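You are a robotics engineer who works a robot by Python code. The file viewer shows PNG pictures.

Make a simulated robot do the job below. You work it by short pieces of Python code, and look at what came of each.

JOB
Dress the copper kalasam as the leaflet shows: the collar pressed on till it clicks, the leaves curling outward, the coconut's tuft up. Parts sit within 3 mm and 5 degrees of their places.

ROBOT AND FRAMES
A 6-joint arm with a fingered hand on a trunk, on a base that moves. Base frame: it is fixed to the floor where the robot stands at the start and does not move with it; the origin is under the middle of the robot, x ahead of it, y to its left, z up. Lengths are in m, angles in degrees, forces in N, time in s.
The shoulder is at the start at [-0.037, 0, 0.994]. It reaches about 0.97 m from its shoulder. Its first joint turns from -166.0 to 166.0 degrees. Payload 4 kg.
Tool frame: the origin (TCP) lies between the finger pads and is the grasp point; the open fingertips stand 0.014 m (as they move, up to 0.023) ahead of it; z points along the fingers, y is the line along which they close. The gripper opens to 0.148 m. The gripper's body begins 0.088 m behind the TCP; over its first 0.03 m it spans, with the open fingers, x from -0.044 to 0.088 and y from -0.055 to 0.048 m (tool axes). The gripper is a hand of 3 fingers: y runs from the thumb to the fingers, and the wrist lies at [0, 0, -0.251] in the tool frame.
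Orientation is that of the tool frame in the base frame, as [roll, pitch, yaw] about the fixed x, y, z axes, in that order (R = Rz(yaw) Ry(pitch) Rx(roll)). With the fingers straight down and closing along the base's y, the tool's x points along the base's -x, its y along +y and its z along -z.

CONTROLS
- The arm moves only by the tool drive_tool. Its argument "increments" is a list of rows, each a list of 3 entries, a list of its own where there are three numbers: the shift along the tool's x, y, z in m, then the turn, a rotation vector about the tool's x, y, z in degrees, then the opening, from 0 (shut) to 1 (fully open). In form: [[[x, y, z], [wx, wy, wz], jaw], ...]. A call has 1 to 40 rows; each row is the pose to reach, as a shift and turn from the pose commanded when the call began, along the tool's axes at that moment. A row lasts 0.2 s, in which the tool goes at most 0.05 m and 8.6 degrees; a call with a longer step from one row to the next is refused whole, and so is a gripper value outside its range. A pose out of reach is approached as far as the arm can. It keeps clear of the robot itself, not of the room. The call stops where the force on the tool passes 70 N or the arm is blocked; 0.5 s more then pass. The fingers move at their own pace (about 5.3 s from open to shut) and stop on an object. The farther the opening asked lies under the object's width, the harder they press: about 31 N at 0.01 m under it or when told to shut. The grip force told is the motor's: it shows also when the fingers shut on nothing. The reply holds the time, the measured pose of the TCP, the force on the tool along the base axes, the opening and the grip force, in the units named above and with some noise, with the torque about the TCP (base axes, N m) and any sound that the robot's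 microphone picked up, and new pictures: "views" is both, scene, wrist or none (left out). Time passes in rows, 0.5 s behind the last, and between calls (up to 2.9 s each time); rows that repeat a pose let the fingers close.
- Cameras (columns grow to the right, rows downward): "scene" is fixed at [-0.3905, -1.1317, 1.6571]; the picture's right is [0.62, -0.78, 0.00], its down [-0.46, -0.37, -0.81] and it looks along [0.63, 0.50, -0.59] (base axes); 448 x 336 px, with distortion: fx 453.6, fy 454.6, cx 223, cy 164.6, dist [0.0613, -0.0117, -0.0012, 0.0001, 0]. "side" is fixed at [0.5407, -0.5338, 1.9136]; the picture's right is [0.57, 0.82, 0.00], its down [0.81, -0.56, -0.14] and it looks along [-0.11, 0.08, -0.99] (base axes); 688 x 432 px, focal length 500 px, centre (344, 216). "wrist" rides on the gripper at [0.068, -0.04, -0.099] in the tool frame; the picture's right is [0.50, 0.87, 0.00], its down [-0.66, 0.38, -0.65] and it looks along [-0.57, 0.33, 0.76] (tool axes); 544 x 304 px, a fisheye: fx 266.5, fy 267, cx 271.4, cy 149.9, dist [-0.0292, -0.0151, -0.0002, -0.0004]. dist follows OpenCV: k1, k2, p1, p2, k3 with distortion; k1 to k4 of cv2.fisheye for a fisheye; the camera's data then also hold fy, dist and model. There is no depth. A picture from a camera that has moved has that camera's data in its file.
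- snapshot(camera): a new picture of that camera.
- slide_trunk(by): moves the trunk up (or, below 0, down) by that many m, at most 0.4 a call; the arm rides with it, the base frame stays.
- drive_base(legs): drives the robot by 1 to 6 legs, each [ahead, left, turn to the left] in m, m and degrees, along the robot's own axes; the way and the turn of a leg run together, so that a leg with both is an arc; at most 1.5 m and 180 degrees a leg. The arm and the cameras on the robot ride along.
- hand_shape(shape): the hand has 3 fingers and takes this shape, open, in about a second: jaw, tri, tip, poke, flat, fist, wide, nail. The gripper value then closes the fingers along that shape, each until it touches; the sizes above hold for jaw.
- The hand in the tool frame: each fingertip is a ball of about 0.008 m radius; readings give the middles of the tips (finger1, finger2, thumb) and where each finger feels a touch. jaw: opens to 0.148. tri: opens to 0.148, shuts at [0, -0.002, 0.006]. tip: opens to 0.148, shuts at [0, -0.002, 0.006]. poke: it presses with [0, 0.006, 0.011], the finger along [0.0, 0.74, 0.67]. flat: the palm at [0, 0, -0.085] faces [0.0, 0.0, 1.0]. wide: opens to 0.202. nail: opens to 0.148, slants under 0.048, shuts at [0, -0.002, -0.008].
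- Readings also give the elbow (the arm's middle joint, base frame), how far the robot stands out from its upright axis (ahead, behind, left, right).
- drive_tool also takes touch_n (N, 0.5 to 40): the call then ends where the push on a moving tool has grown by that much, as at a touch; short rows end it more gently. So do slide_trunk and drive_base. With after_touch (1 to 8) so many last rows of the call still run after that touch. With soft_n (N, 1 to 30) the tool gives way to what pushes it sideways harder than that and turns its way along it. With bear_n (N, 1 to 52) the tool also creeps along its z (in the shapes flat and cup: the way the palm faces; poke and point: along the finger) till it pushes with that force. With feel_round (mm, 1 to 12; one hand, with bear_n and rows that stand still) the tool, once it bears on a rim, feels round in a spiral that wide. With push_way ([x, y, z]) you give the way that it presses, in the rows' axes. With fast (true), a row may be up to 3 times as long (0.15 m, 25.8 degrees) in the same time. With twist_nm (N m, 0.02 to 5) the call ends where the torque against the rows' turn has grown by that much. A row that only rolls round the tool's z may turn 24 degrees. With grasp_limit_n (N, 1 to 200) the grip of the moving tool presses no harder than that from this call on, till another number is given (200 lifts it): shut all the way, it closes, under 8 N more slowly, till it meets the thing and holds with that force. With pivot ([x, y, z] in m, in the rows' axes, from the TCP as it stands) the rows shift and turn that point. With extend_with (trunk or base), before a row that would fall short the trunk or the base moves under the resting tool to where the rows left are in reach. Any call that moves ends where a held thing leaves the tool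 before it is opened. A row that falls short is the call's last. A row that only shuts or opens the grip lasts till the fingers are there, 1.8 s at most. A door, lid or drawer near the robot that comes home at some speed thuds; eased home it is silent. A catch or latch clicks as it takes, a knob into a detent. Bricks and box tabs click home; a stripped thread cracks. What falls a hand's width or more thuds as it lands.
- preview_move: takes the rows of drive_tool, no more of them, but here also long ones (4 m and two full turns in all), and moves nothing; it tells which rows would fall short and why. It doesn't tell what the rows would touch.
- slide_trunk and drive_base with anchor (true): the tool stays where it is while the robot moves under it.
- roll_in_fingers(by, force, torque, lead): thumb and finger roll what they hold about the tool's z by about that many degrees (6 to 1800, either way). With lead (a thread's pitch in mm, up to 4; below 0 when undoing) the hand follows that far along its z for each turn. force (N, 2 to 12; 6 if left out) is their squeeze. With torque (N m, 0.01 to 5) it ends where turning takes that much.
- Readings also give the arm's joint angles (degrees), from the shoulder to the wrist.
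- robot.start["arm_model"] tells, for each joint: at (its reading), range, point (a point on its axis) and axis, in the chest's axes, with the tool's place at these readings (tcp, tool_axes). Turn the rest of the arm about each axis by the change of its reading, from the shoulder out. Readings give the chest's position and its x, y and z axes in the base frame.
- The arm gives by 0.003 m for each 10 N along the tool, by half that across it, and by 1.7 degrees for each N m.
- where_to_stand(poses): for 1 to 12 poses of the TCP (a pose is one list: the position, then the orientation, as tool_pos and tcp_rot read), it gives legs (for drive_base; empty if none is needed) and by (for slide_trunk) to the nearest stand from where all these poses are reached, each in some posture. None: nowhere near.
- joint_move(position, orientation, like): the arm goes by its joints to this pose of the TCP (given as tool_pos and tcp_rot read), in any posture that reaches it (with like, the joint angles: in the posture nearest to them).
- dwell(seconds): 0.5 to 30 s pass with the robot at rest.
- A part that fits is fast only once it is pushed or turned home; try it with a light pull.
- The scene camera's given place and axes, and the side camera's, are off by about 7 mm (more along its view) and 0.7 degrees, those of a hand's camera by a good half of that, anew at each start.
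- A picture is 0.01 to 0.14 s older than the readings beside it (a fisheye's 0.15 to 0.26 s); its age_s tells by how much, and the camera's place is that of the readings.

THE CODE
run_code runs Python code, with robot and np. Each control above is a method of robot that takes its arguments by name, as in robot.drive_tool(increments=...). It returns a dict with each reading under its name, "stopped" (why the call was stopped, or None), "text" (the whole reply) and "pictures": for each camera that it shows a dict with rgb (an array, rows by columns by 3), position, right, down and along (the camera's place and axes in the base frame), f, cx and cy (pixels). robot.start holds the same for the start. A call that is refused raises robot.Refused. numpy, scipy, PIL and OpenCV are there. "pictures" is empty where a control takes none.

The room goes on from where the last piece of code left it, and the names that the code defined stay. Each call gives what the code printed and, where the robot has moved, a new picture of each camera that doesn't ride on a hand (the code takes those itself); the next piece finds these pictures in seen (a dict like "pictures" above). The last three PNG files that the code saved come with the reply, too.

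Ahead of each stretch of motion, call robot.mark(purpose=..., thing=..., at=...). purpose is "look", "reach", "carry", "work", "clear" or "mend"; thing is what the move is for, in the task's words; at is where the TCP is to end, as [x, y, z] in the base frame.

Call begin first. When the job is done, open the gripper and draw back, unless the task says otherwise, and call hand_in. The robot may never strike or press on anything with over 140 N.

Request:
begin()

```text
The code runs in /workdir/runs/start0.
t: 0.0
tool_pos: [0.3202, -0.1316, 1.0247]
tcp_rot: [-180.0, 0.0, -180.0]
contact_force: [0.3, 0.0, 0.2]
wrist_torque: [0.01, 0.0, -0.03]
grip_width: 0.1477
grip_force: 0.1
shape: jaw
fingertips: [[0.0713, 0.0408, 0.0059], [-0.0706, 0.0414, 0.0058], [0.0005, -0.082, 0.006]]
joint angles: [24.2, -9.5, 0.0, 110.6, 5.0, 68.6, -115.6]
elbow: [0.0137, 0.013, 1.3659]
trunk travel left (down, up): [-0.143, 0.174]
robot x, y, heading: [-0.0018, 0.0028, -0.0]
stands out: [0.402, 0.316, 0.354, 0.26]
chest position: [-0.0654, 0.0011, 0.9997]
chest axes: [[0.9801, 0.0, -0.1986], [0.0, 1.0, 0.0], [0.1986, 0.0, 0.9801]]
at 0 s; pictures: scene, side
```

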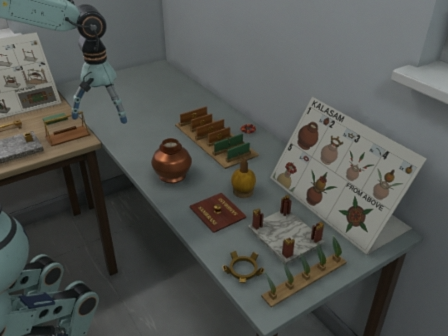

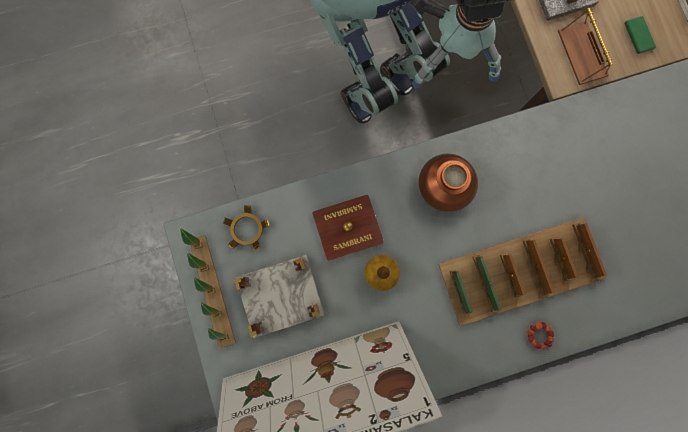

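```python
from PIL import Image
import cv2
print(robot.start.keys())
for k,v in robot.start['pictures'].items():
    print(k,{a:b for a,b in v.items() if a!='rgb'})
print(robot.start['arm_model'])
def crop(rgb,x0,y0,x1,y1,s,name):
    im=Image.fromarray(rgb[y0:y1,x0:x1]).resize(((x1-x0)*s,(y1-y0)*s),Image.BICUBIC); im.save(name); return im
def avgsnap(cam,n=8):
    ps=[robot.snapshot(camera=cam)['pictures'][cam] for i in range(n)]
    p=dict(ps[-1]); p['rgb']=np.clip(np.mean([q['rgb'].astype(float) for q in ps],0)+.5,0,255).astype(np.uint8); return p
sc0=avgsnap('scene'); sd0=avgsnap('side')
crop(sc0['rgb'],260,85,435,260,6,'a.png')
crop(sd0['rgb'],205,310,455,432,5,'b.png').rotate(180).save('b.png')
w=robot.snapshot(camera='wrist')
print(w['text'])
crop(w['pictures']['wrist']['rgb'],0,0,544,304,2,'c.png')
```

```text
dict_keys(['stopped', 'text', 't', 'tool_pos', 'tcp_rot', 'contact_force', 'wrist_torque', 'grip_width', 'grip_force', 'shape', 'fingertips', 'joint angles', 'elbow', 'trunk travel left (down, up)', 'robot x, y, heading', 'stands out', 'chest position', 'chest axes', 'pictures', 'arm_model'])
scene {'position': array([-0.3905, -1.1317,  1.6571]), 'right': array([ 0.6217, -0.7833,  0.    ]), 'down': array([-0.4626, -0.3671, -0.807 ]), 'along': array([ 0.6321,  0.5017, -0.5906]), 'f': 453.6, 'cx': 223.0, 'cy': 164.6, 'fy': 454.6, 'dist': array([ 0.0613, -0.0117, -0.0012,  0.0001,  0.    ]), 'model': 'radial', 'age_s': 0.051}
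wrist {'position': array([ 0.2512, -0.171 ,  1.1242]), 'right': array([-4.996e-01,  8.663e-01,  1.000e-04]), 'down': array([0.6555, 0.378 , 0.6537]), 'along': array([ 0.5663,  0.3266, -0.7567]), 'f': 266.5, 'cx': 271.4, 'cy': 149.9, 'fy': 267.0, 'dist': array([-0.0292, -0.0151, -0.0002, -0.0004]), 'model': 'fisheye', 'age_s': 0.211}
side {'position': array([ 0.5407, -0.5338,  1.9136]), 'right': array([0.5685, 0.8227, 0.    ]), 'down': array([ 0.8148, -0.5631, -0.138 ]), 'along': array([-0.1135,  0.0784, -0.9904]), 'f': 499.5, 'cx': 344.0, 'cy': 216.0, 'age_s': 0.049}
{'at': [24.19, -9.54, 0.0, 110.56, 5.02, 68.57, -115.6], 'range': [[-164.0, 164.0], [-84.0, 118.0], [0.0, 0.0], [2.0, 147.0], [-164.0, 164.0], [-115.0, 115.0], [-172.0, 172.0]], 'point': [[0.03, 0.0, -0.1675], [0.03, 0.0, 0.0], [0.013, 0.0076, 0.1108], [0.0076, 0.0101, 0.3755], [0.1133, -0.0374, 0.3917], [0.3237, -0.1319, 0.3468], [0.3376, -0.1319, 0.2781]], 'axis': [[0.0, 0.0, -1.0], [0.4098, 0.9122, 0.0], [0.0, 0.0, 0.0], [0.4098, 0.9122, 0.0], [0.8954, -0.4022, -0.1912], [0.4235, 0.9018, 0.0858], [0.1987, 0.0, -0.9801]], 'slides': [False, False, False, False, False, False, False], 'tcp': [0.3735, -0.1319, 0.1011], 'tool_axes': [[-0.9801, -0.0001, -0.1987], [-0.0001, 1.0, 0.0], [0.1987, 0.0, -0.9801]]}
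taken
at 0 s; pictures: a.png, b.png, c.png
```

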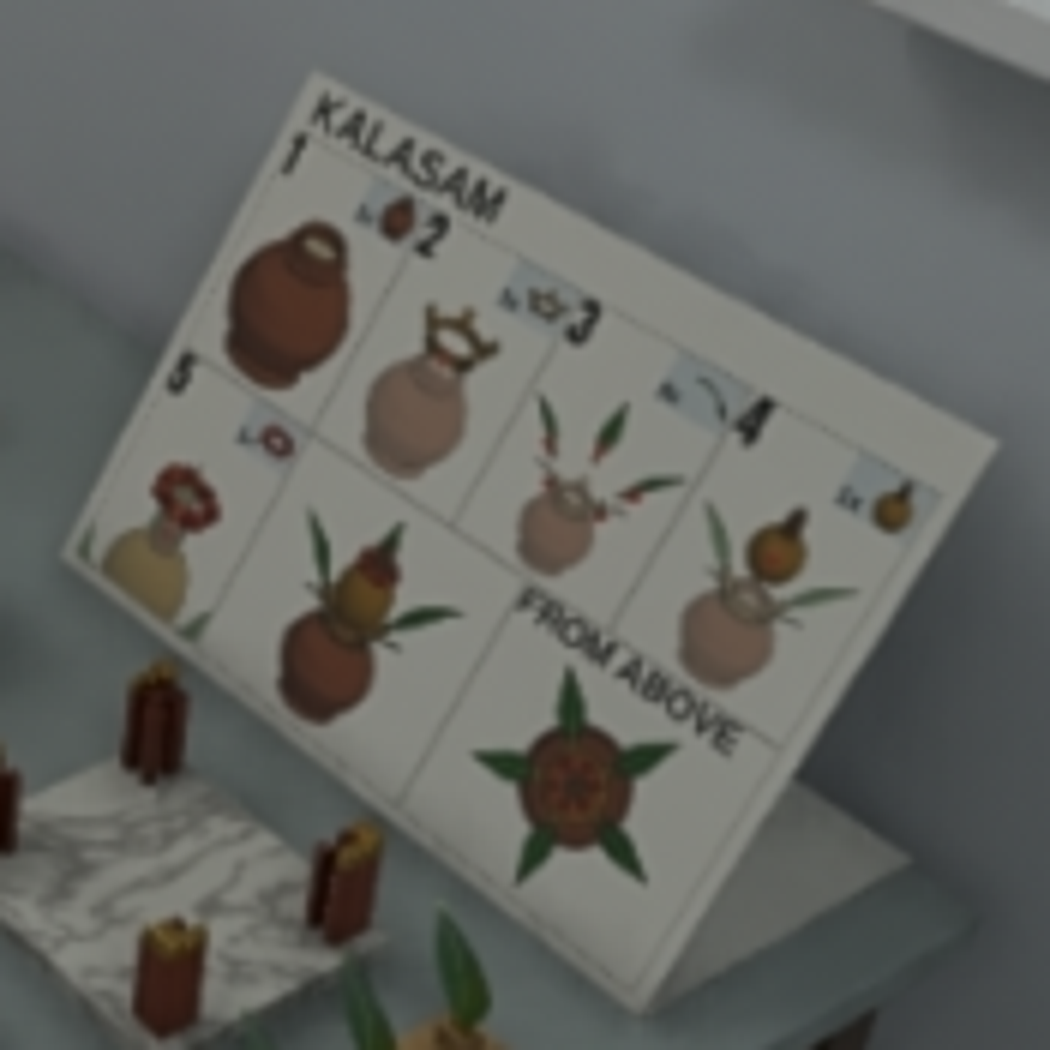

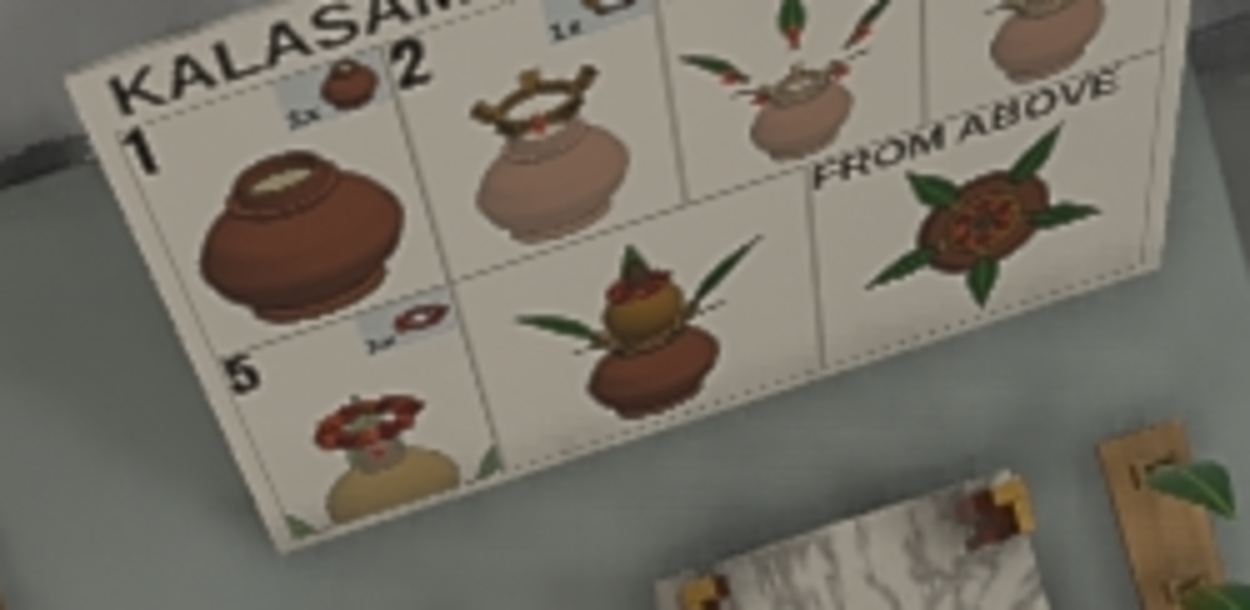

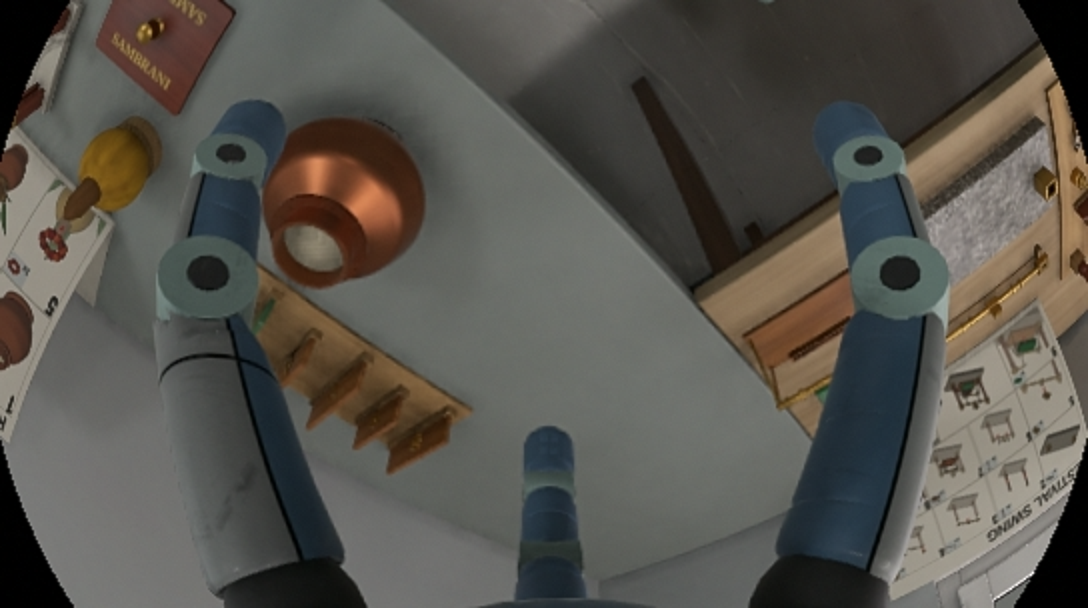

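```python
sc0=avgsnap('scene',24); sd0=avgsnap('side',24); w0=avgsnap('wrist',16)
src=np.float32([[315,70],[1000,440],[643,1015],[62,555]])/6+np.float32([260,85])-0.5
H=cv2.getPerspectiveTransform(src,np.float32([[0,0],[1400,0],[1400,1000],[0,1000]]))
im=cv2.warpPerspective(sc0['rgb'],H,(1400,1000),flags=cv2.INTER_LANCZOS4)
Image.fromarray(np.clip(im*1.6,0,255).astype(np.uint8)).save('a.png')
def crop(rgb,x0,y0,x1,y1,s,name,g=1.0):
    a=cv2.resize(rgb[y0:y1,x0:x1],None,fx=s,fy=s,interpolation=cv2.INTER_LANCZOS4)
    im=Image.fromarray(np.clip(a*g,0,255).astype(np.uint8))
    if name: im.save(name)
    return im
crop(sd0['rgb'],165,195,295,355,7,'b.png',1.4)
crop(sc0['rgb'],210,225,360,315,8,'c.png',1.6)
```

```text
at 0 s; pictures: a.png, b.png, c.png
```

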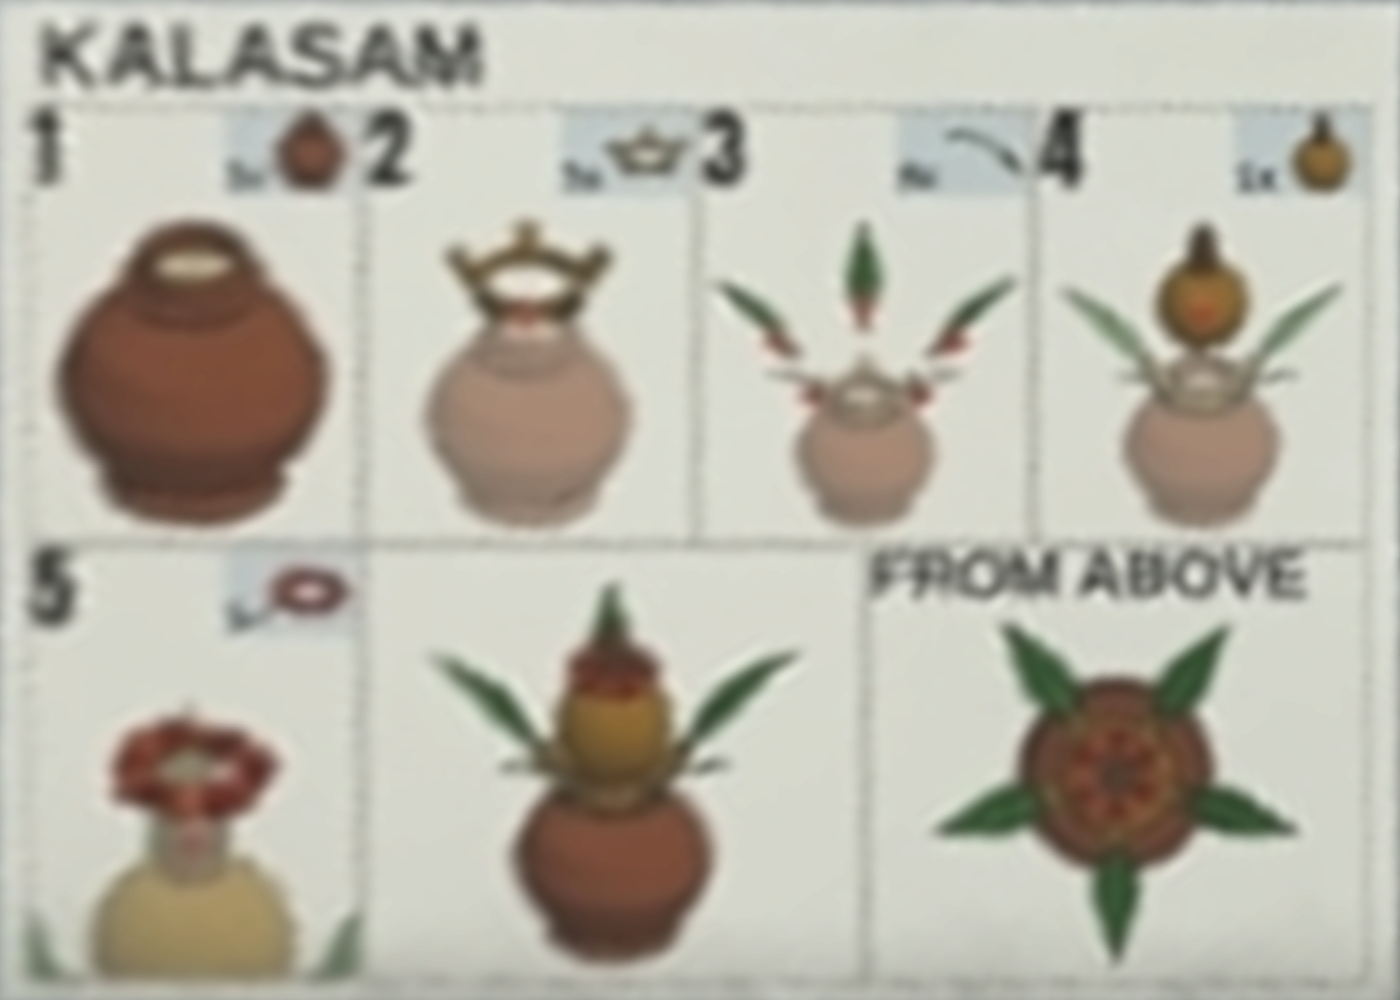

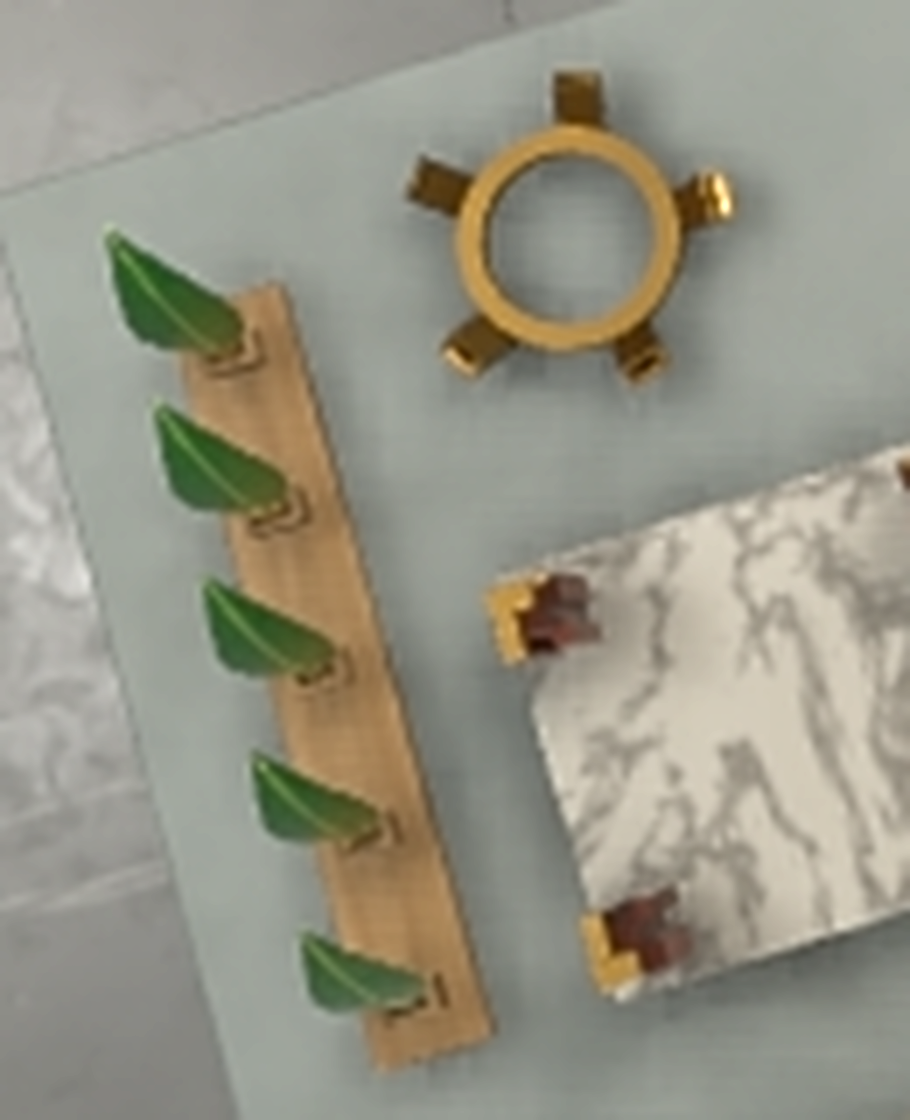

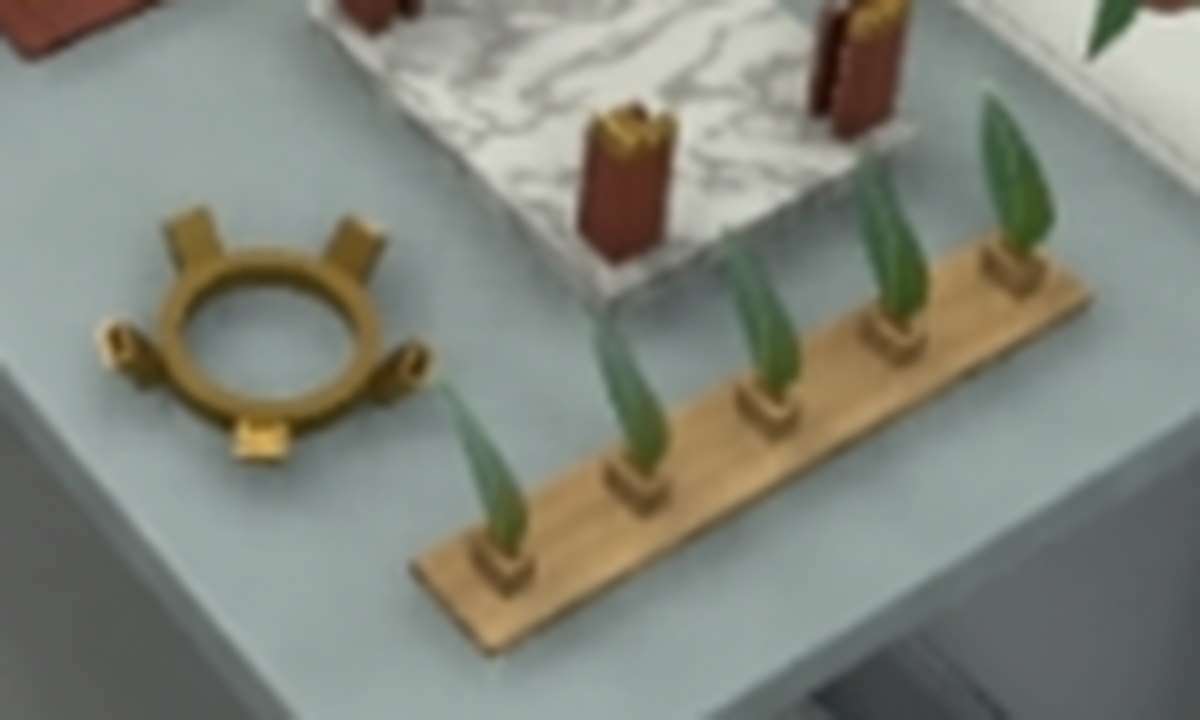

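```python
from scipy.spatial.transform import Rotation as Rot
from scipy.optimize import least_squares
np.set_printoptions(precision=4,suppress=True,linewidth=150)
def camR(c): 
    M=np.array([c['right'],c['down'],c['along']],float); u,s,vt=np.linalg.svd(M); return u@vt
def proj(c,P):
    P=np.atleast_2d(np.array(P,float)); X=(P-c['position'])@camR(c).T
    fx=c['f']; fy=c.get('fy',fx); m=c.get('model')
    if m=='fisheye':
        r=np.hypot(X[:,0],X[:,1])+1e-12; th=np.arctan2(r,X[:,2]); k=c['dist']
        td=th*(1+k[0]*th**2+k[1]*th**4+k[2]*th**6+k[3]*th**8); x=X[:,0]/r*td; y=X[:,1]/r*td
    else:
        x=X[:,0]/X[:,2]; y=X[:,1]/X[:,2]
        if m=='radial':
            k1,k2,p1,p2,k3=c['dist']; r2=x*x+y*y; d=1+k1*r2+k2*r2**2+k3*r2**3
            x,y=x*d+2*p1*x*y+p2*(r2+2*x*x), y*d+p1*(r2+2*y*y)+2*p2*x*y
    return np.stack([fx*x+c['cx'],fy*y+c['cy']],1)
def ray(c,uv):
    fx=c['f']; fy=c.get('fy',fx); m=c.get('model')
    x=(uv[0]-c['cx'])/fx; y=(uv[1]-c['cy'])/fy
    if m=='fisheye':
        td=np.hypot(x,y)+1e-12; th=td; k=c['dist']
        for i in range(30): th=td/(1+k[0]*th**2+k[1]*th**4+k[2]*th**6+k[3]*th**8)
        d=np.array([x/td*np.sin(th),y/td*np.sin(th),np.cos(th)])
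    else:
        if m=='radial':
            x,y=cv2.undistortPoints(np.array([[[x,y]]],float),np.eye(3),np.array(c['dist']))[0,0]
        d=np.array([x,y,1.]); d/=np.linalg.norm(d)
    return camR(c).T@d
def onz(c,uv,z):
    d=ray(c,uv); return c['position']+d*(z-c['position'][2])/d[2]
def tri(obs):
    A=np.zeros((3,3)); b=np.zeros(3)
    for c,uv in obs:
        d=ray(c,uv); M=np.eye(3)-np.outer(d,d); A+=M; b+=M@c['position']
    P=np.linalg.solve(A,b); return P,[np.round(proj(c,P)[0]-uv,1) for c,uv in obs]
def px(x,y,x0,y0,s): return np.array([x0+(x+.5)/s-.5,y0+(y+.5)/s-.5])
S=lambda x,y:px(x,y,165,195,7); C=lambda x,y:px(x,y,210,225,8)
for n,a,b in [('collar',(569,237),(270,333)),('rack nl',(281,283),(412,566)),('rack fr',(378,1070),(1092,290)),('tip1',(110,230),(443,382)),('tip2',(158,400),(590,300)),('tip3',(208,576),(728,228)),('tip4',(256,752),(862,150)),('tip5',(305,930),(988,80)),('s1',(228,352),(503,553)),('s5',(413,997),(1015,257))]:
    print(n,*tri([(sd0,S(*a)),(sc0,C(*b))]))
crop(sd0['rgb'],350,140,570,360,5,'a.png',1.4)
crop(sc0['rgb'],140,110,275,205,9,'b.png',1.6)
crop(w0['rgb'],10,40,230,160,6,'c.png',1.5)
```

```text
collar [ 0.2938 -0.6546  0.7076] [array([-0.6,  1.3]), array([-1.2, -0.1])]
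rack nl [ 0.2488 -0.7453  0.703 ] [array([-0.4,  0.8]), array([-0.9, -0.1])]
rack fr [ 0.492  -0.8619  0.7003] [array([-0.4,  0.7]), array([-0.7,  0. ])]
tip1 [ 0.2317 -0.7611  0.8173] [array([-0.5,  1. ]), array([-1.1, -0.1])]
tip2 [ 0.2858 -0.7776  0.8168] [array([-0.6,  1.2]), array([-1.2, -0.1])]
tip3 [ 0.3402 -0.7944  0.8134] [array([-0.5,  1. ]), array([-0.9, -0. ])]
tip4 [ 0.3946 -0.811   0.8142] [array([-0.5,  1. ]), array([-0.9, -0. ])]
tip5 [ 0.4485 -0.8275  0.8133] [array([-0.5,  0.8]), array([-0.8,  0. ])]
s1 [ 0.2617 -0.7705  0.7166] [array([-0.4,  0.8]), array([-0.8, -0.1])]
s5 [ 0.4793 -0.8371  0.7106] [array([-0.5,  0.9]), array([-0.9,  0. ])]
at 0 s; pictures: a.png, b.png, c.png
```

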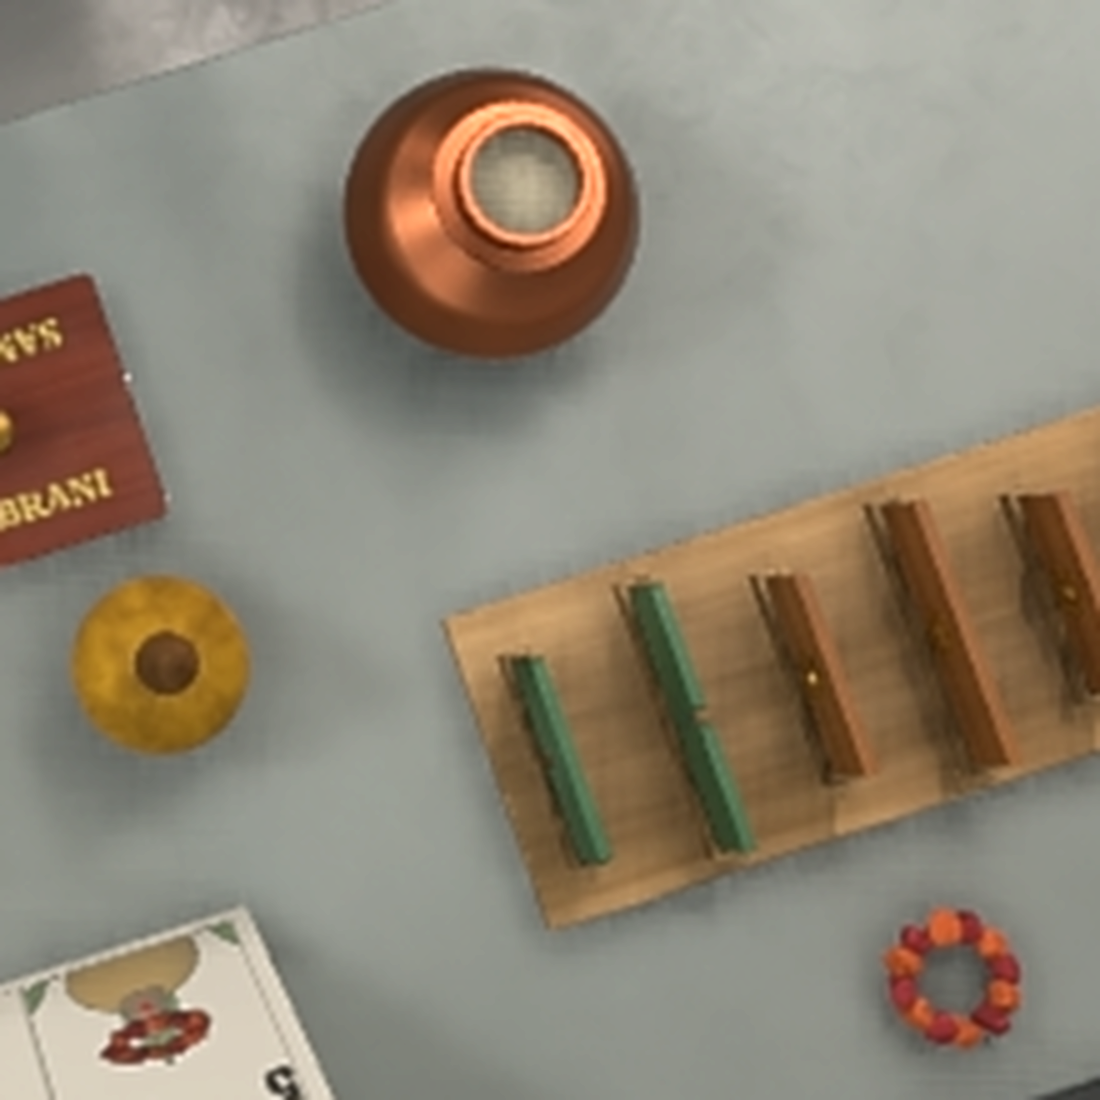

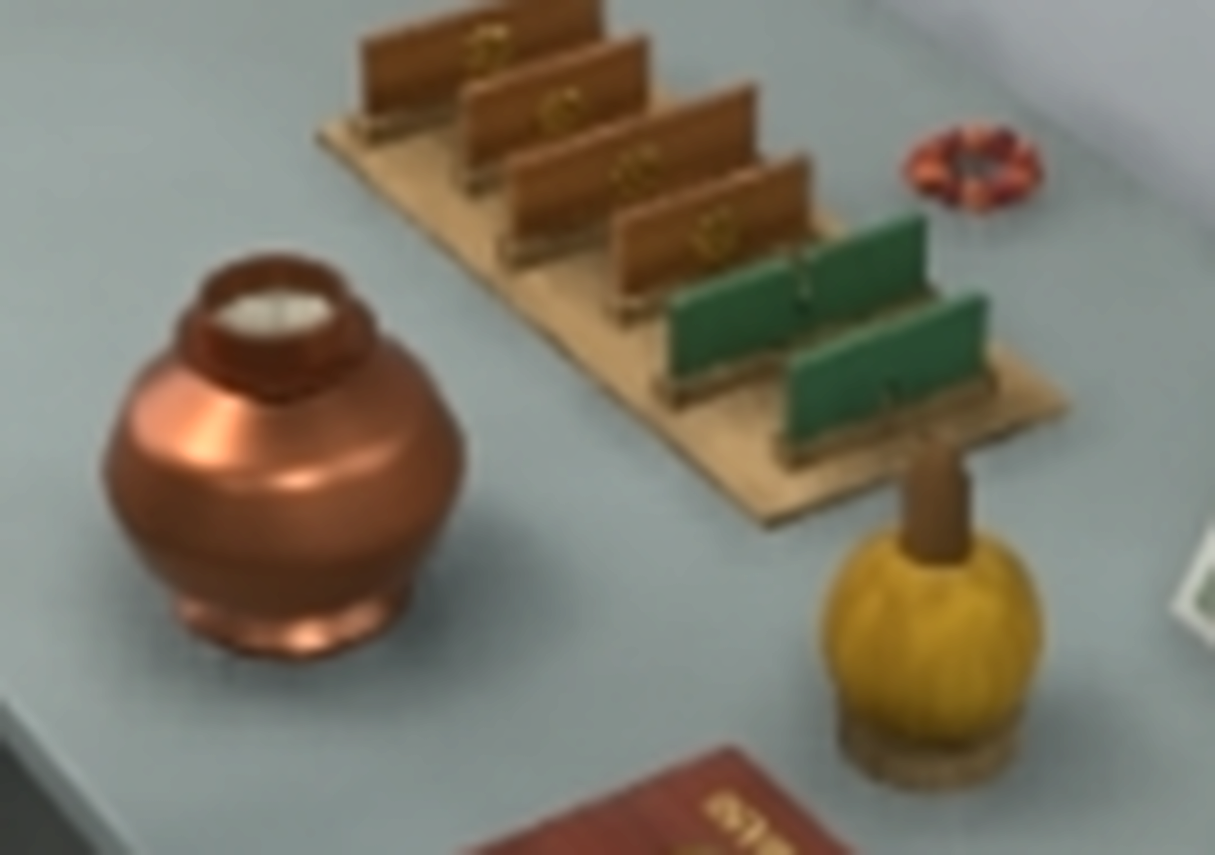

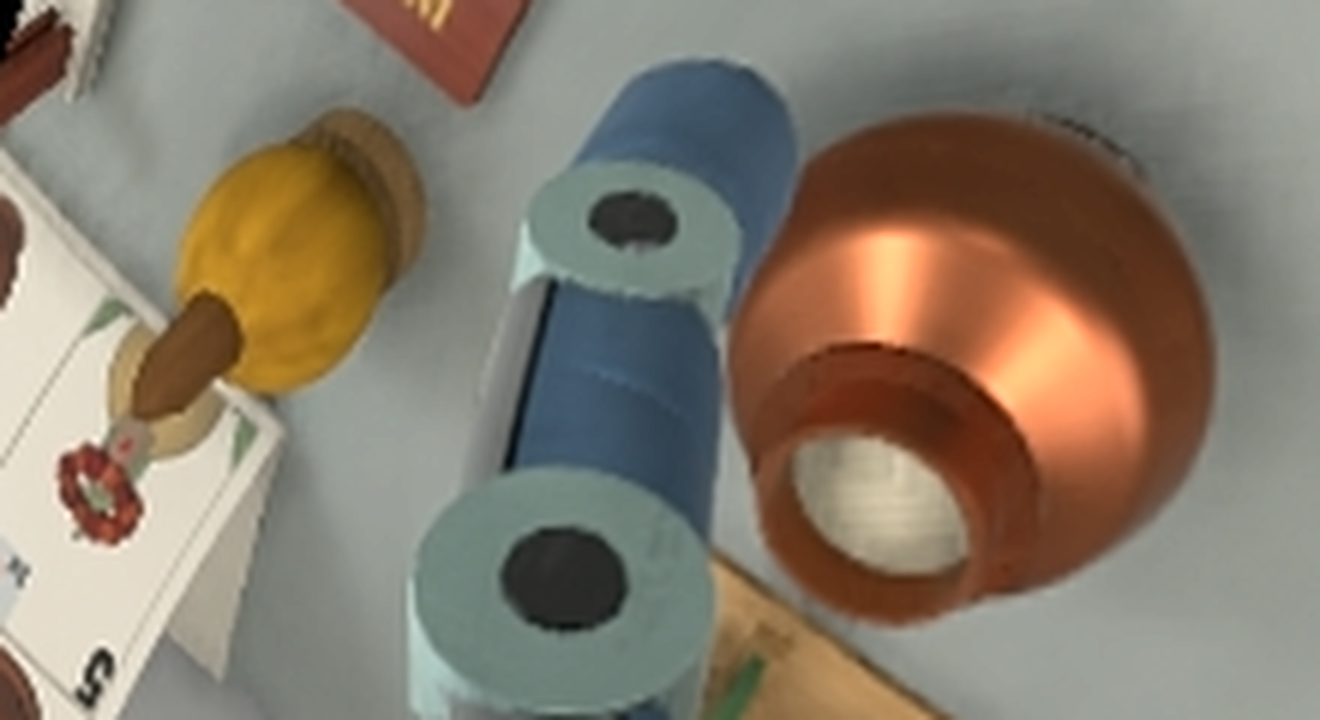

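```python
S2=lambda x,y:px(x,y,350,140,5); C2=lambda x,y:px(x,y,140,110,9); W2=lambda x,y:px(x,y,10,40,6)
print('pot mouth',*tri([(sd0,S2(524,180)),(sc0,C2(274,299)),(w0,W2(870,528))]))
print('pot mouth',*tri([(sd0,S2(524,180)),(sc0,C2(274,299))]))
print('coco c',*tri([(sd0,S2(161,664)),(sc0,C2(932,632)),(w0,W2(287,268))]))
print('coco tip',*tri([(sd0,S2(170,662)),(sc0,C2(936,436)),(w0,W2(138,408))]))
print('ring',*tri([(sd0,S2(954,978)),(sc0,C2(975,169))]))
print('board c',*tri([(sd0,S2(443,620)),(sc0,C2(768,520))]))
print('lid c',*tri([(sd0,S2(167,515)),(sc0,C2(733,745)),(w0,W2(470,106))]))
for uv in [(165,222),(350,165),(550,102),(687,62),(218,415),(687,318),(440,400)]: print(uv,onz(sd0,uv,0.698))
for uv in [(550,102),(510,0)]: print(uv,onz(sd0,uv,0.75))
crop(sd0['rgb'],290,0,530,140,5,'a.png',1.4)
crop(sc0['rgb'],40,0,160,135,7,'b.png',1.6)
crop(sc0['rgb'],0,0,448,336,3,'c.png',1.6)
```

```text
pot mouth [ 0.4877 -0.2086  0.8423] [array([-1.9,  4.5]), array([-0.6, -4.8]), array([ 5.4, -9.9])]
pot mouth [ 0.4856 -0.2006  0.8238] [array([-1.3,  3.5]), array([-2.4, -0.6])]
coco c [ 0.5693 -0.4529  0.7552] [array([-1.8,  3.3]), array([-0.2, -4.6]), array([ 3.9, -7. ])]
coco tip [ 0.5677 -0.4534  0.8413] [array([-1.4,  2.5]), array([-0.1, -4.2]), array([ 3.1, -7.1])]
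ring [ 0.912  -0.2179  0.6794] [array([-1.2,  3.1]), array([-1.9, -0.2])]
board c [ 0.6313 -0.3206  0.6915] [array([-1. ,  2.6]), array([-1.9, -0.3])]
lid c [ 0.5138 -0.4064  0.713 ] [array([-1.8,  3.3]), array([ 0.2, -4.2]), array([ 4.7, -6.6])]
(165, 222) [ 0.164  -0.8072  0.698 ]
(350, 165) [ 0.3043 -0.3523  0.698 ]
(550, 102) [0.4583 0.1586 0.698 ]
(687, 62) [0.5736 0.5139 0.698 ]
(218, 415) [ 0.6194 -0.9448  0.698 ]
(687, 318) [1.0697 0.0967 0.698 ]
(440, 400) [ 0.8861 -0.4998  0.698 ]
(550, 102) [0.4618 0.129  0.75  ]
(510, 0) [0.1945 0.2104 0.75  ]
at 0 s; pictures: a.png, b.png, c.png
```

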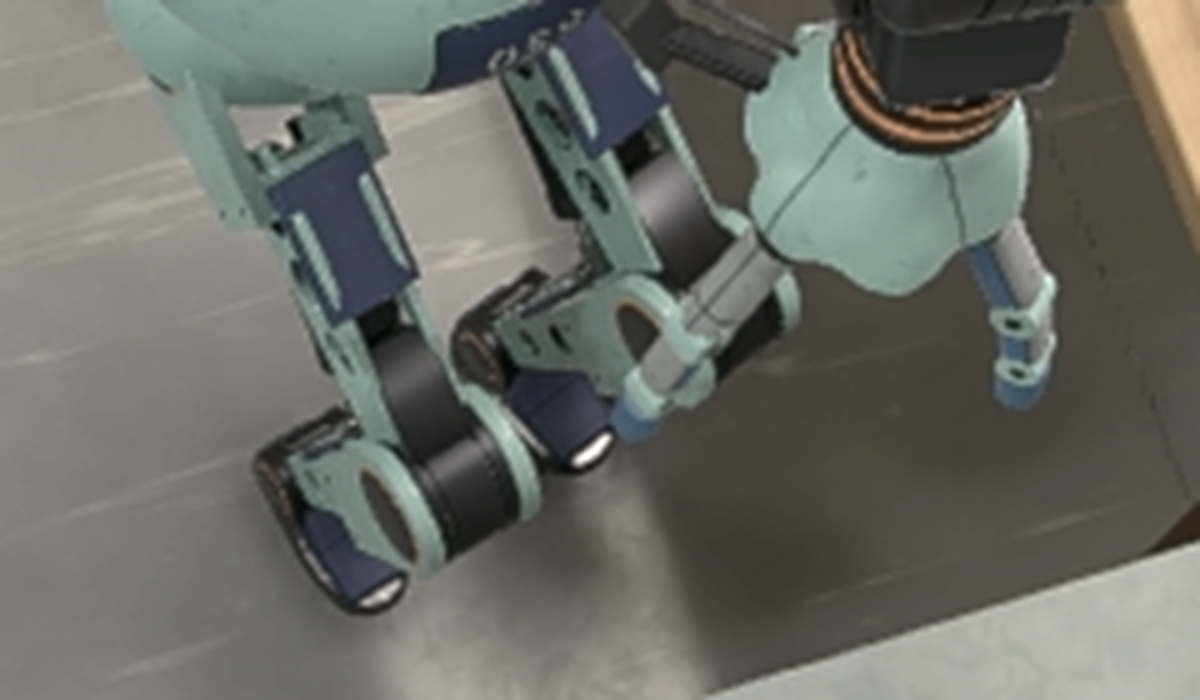

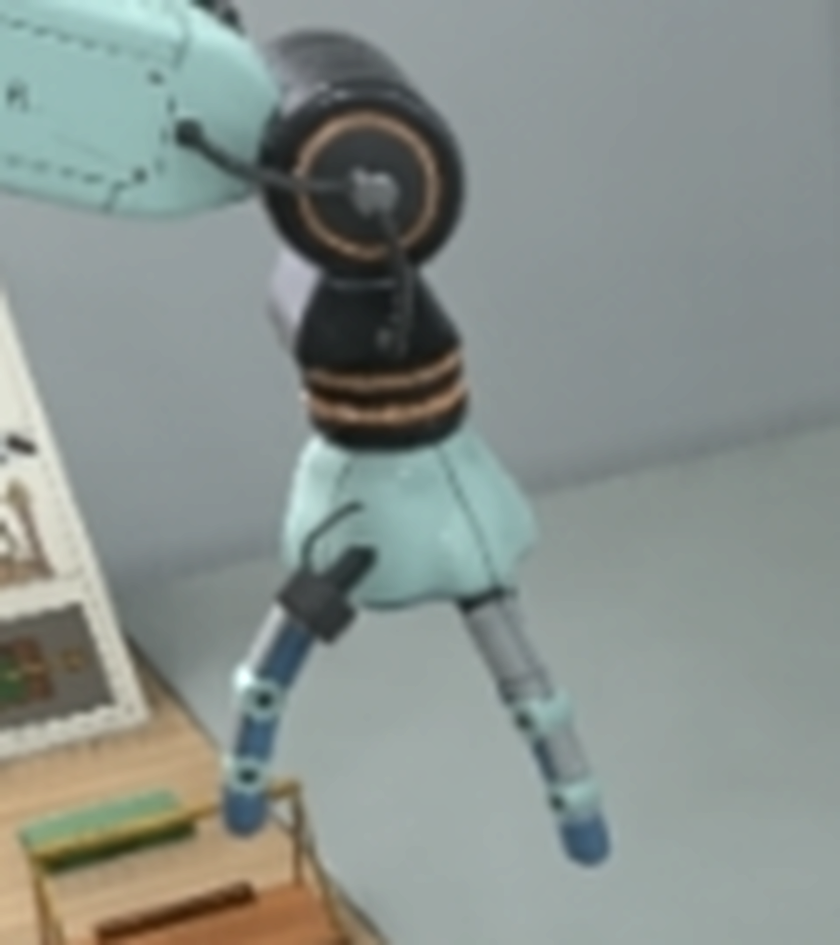

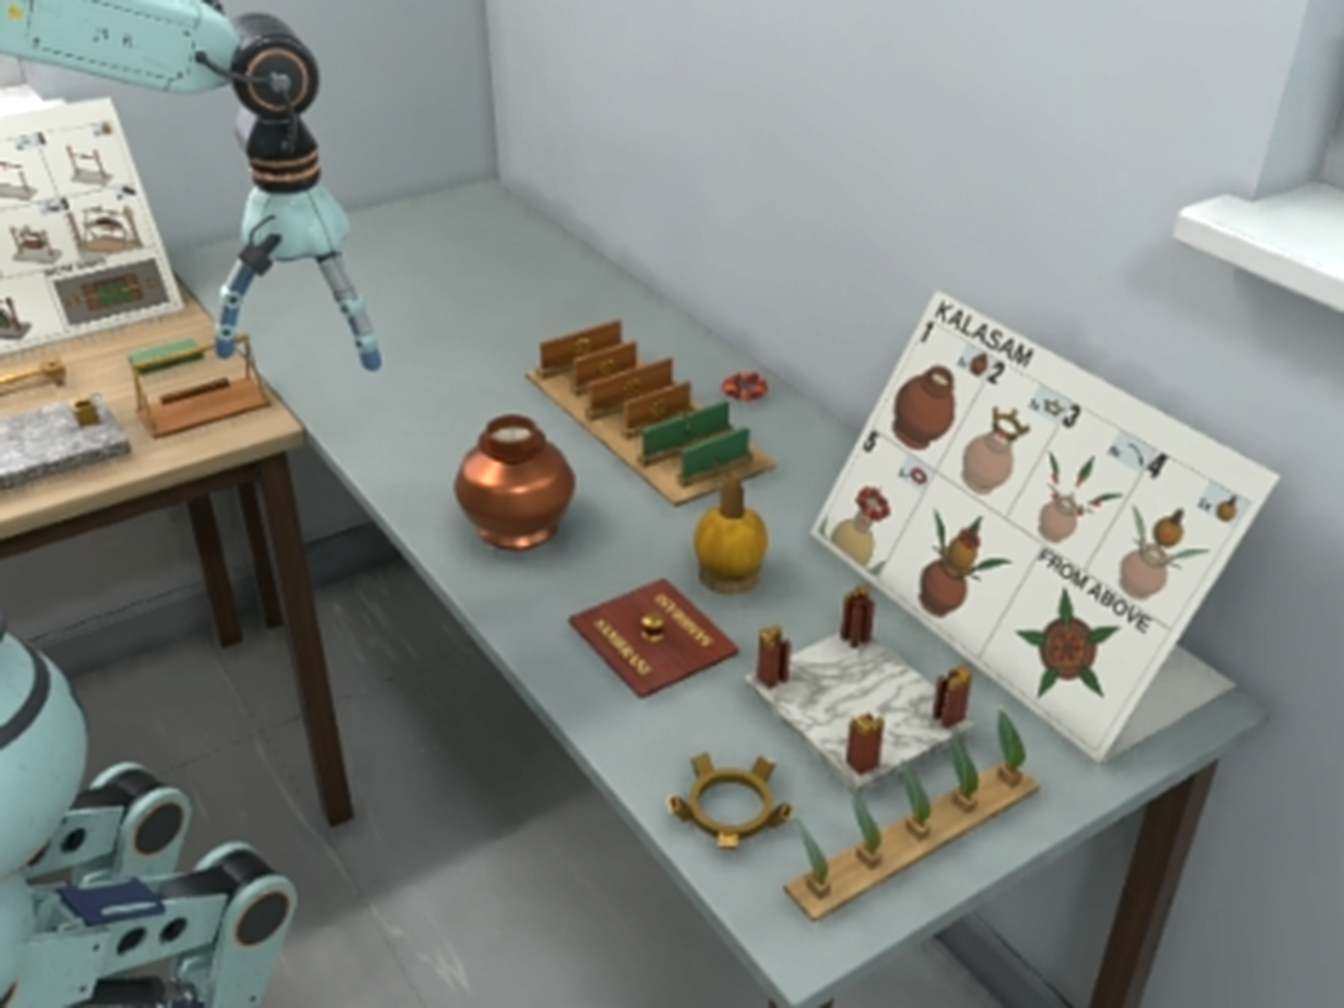

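```python
st=robot.start
def Rof(r): return Rot.from_euler('xyz',r['tcp_rot'],degrees=True).as_matrix()
def Tof(r):
    T=np.eye(4); T[:3,:3]=Rof(r); T[:3,3]=r['tool_pos']; return T
def mkT(p,R):
    T=np.eye(4); T[:3,:3]=R; T[:3,3]=p; return T
def app(T,P): return np.array(P,float)@T[:3,:3].T+T[:3,3]
T0=Tof(st); tips0=app(T0,st['fingertips'])
print(tips0, proj(sc0,tips0),proj(sd0,tips0),proj(w0,tips0),proj(sc0,app(T0,[0,0,-.251])),sep='\n')
print({a:b for a,b in w0.items() if a!='rgb'})
print(w.keys())
for i in range(4):
    q=robot.snapshot(camera='wrist')['pictures']['wrist']; print(q['position'].tolist(),q['along'].tolist())
print('knee',*tri([(sd0,px(390,515,290,0,5)),(sc0,px(261,917,0,0,3))]))
crop(w0['rgb'],0,0,544,304,3,'a.png',1.5)
crop(sd0['rgb'],300,180,400,270,10,'b.png',1.5)
crop(sd0['rgb'],430,0,688,340,4,'c.png',1.5)
```

```text
[[ 0.2489 -0.0908  1.0188]
 [ 0.3908 -0.0902  1.0189]
 [ 0.3197 -0.2136  1.0187]]
[[ 76.5289 107.3269]
 [114.9701  89.5121]
 [124.7445 111.2126]]
[[447.9554  25.5713]
 [492.9706  83.6765]
 [417.4919  89.6527]]
[[421.9472  64.2597]
 [271.7459 224.4595]
 [120.0826  64.2901]]
[[89.6996 12.6581]]
{'position': array([ 0.2512, -0.171 ,  1.1242]), 'right': array([-0.4996,  0.8663,  0.0001]), 'down': array([0.6555, 0.378 , 0.6537]), 'along': array([ 0.5663,  0.3266, -0.7567]), 'f': 266.5, 'cx': 271.4, 'cy': 149.9, 'fy': 267.0, 'dist': array([-0.0292, -0.0151, -0.0002, -0.0004]), 'model': 'fisheye', 'age_s': 0.211}
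dict_keys(['stopped', 'text', 'taken', 'pictures'])
[0.2512, -0.171, 1.1242] [0.5663, 0.3266, -0.7567]
[0.2512, -0.171, 1.1242] [0.5663, 0.3266, -0.7567]
[0.2512, -0.171, 1.1242] [0.5663, 0.3266, -0.7567]
[0.2512, -0.171, 1.1242] [0.5663, 0.3266, -0.7567]
knee [ 0.0937 -0.132   0.3196] [array([-0.6,  2. ]), array([-1.9, -0.4])]
at 0 s; pictures: a.png, b.png, c.png
```

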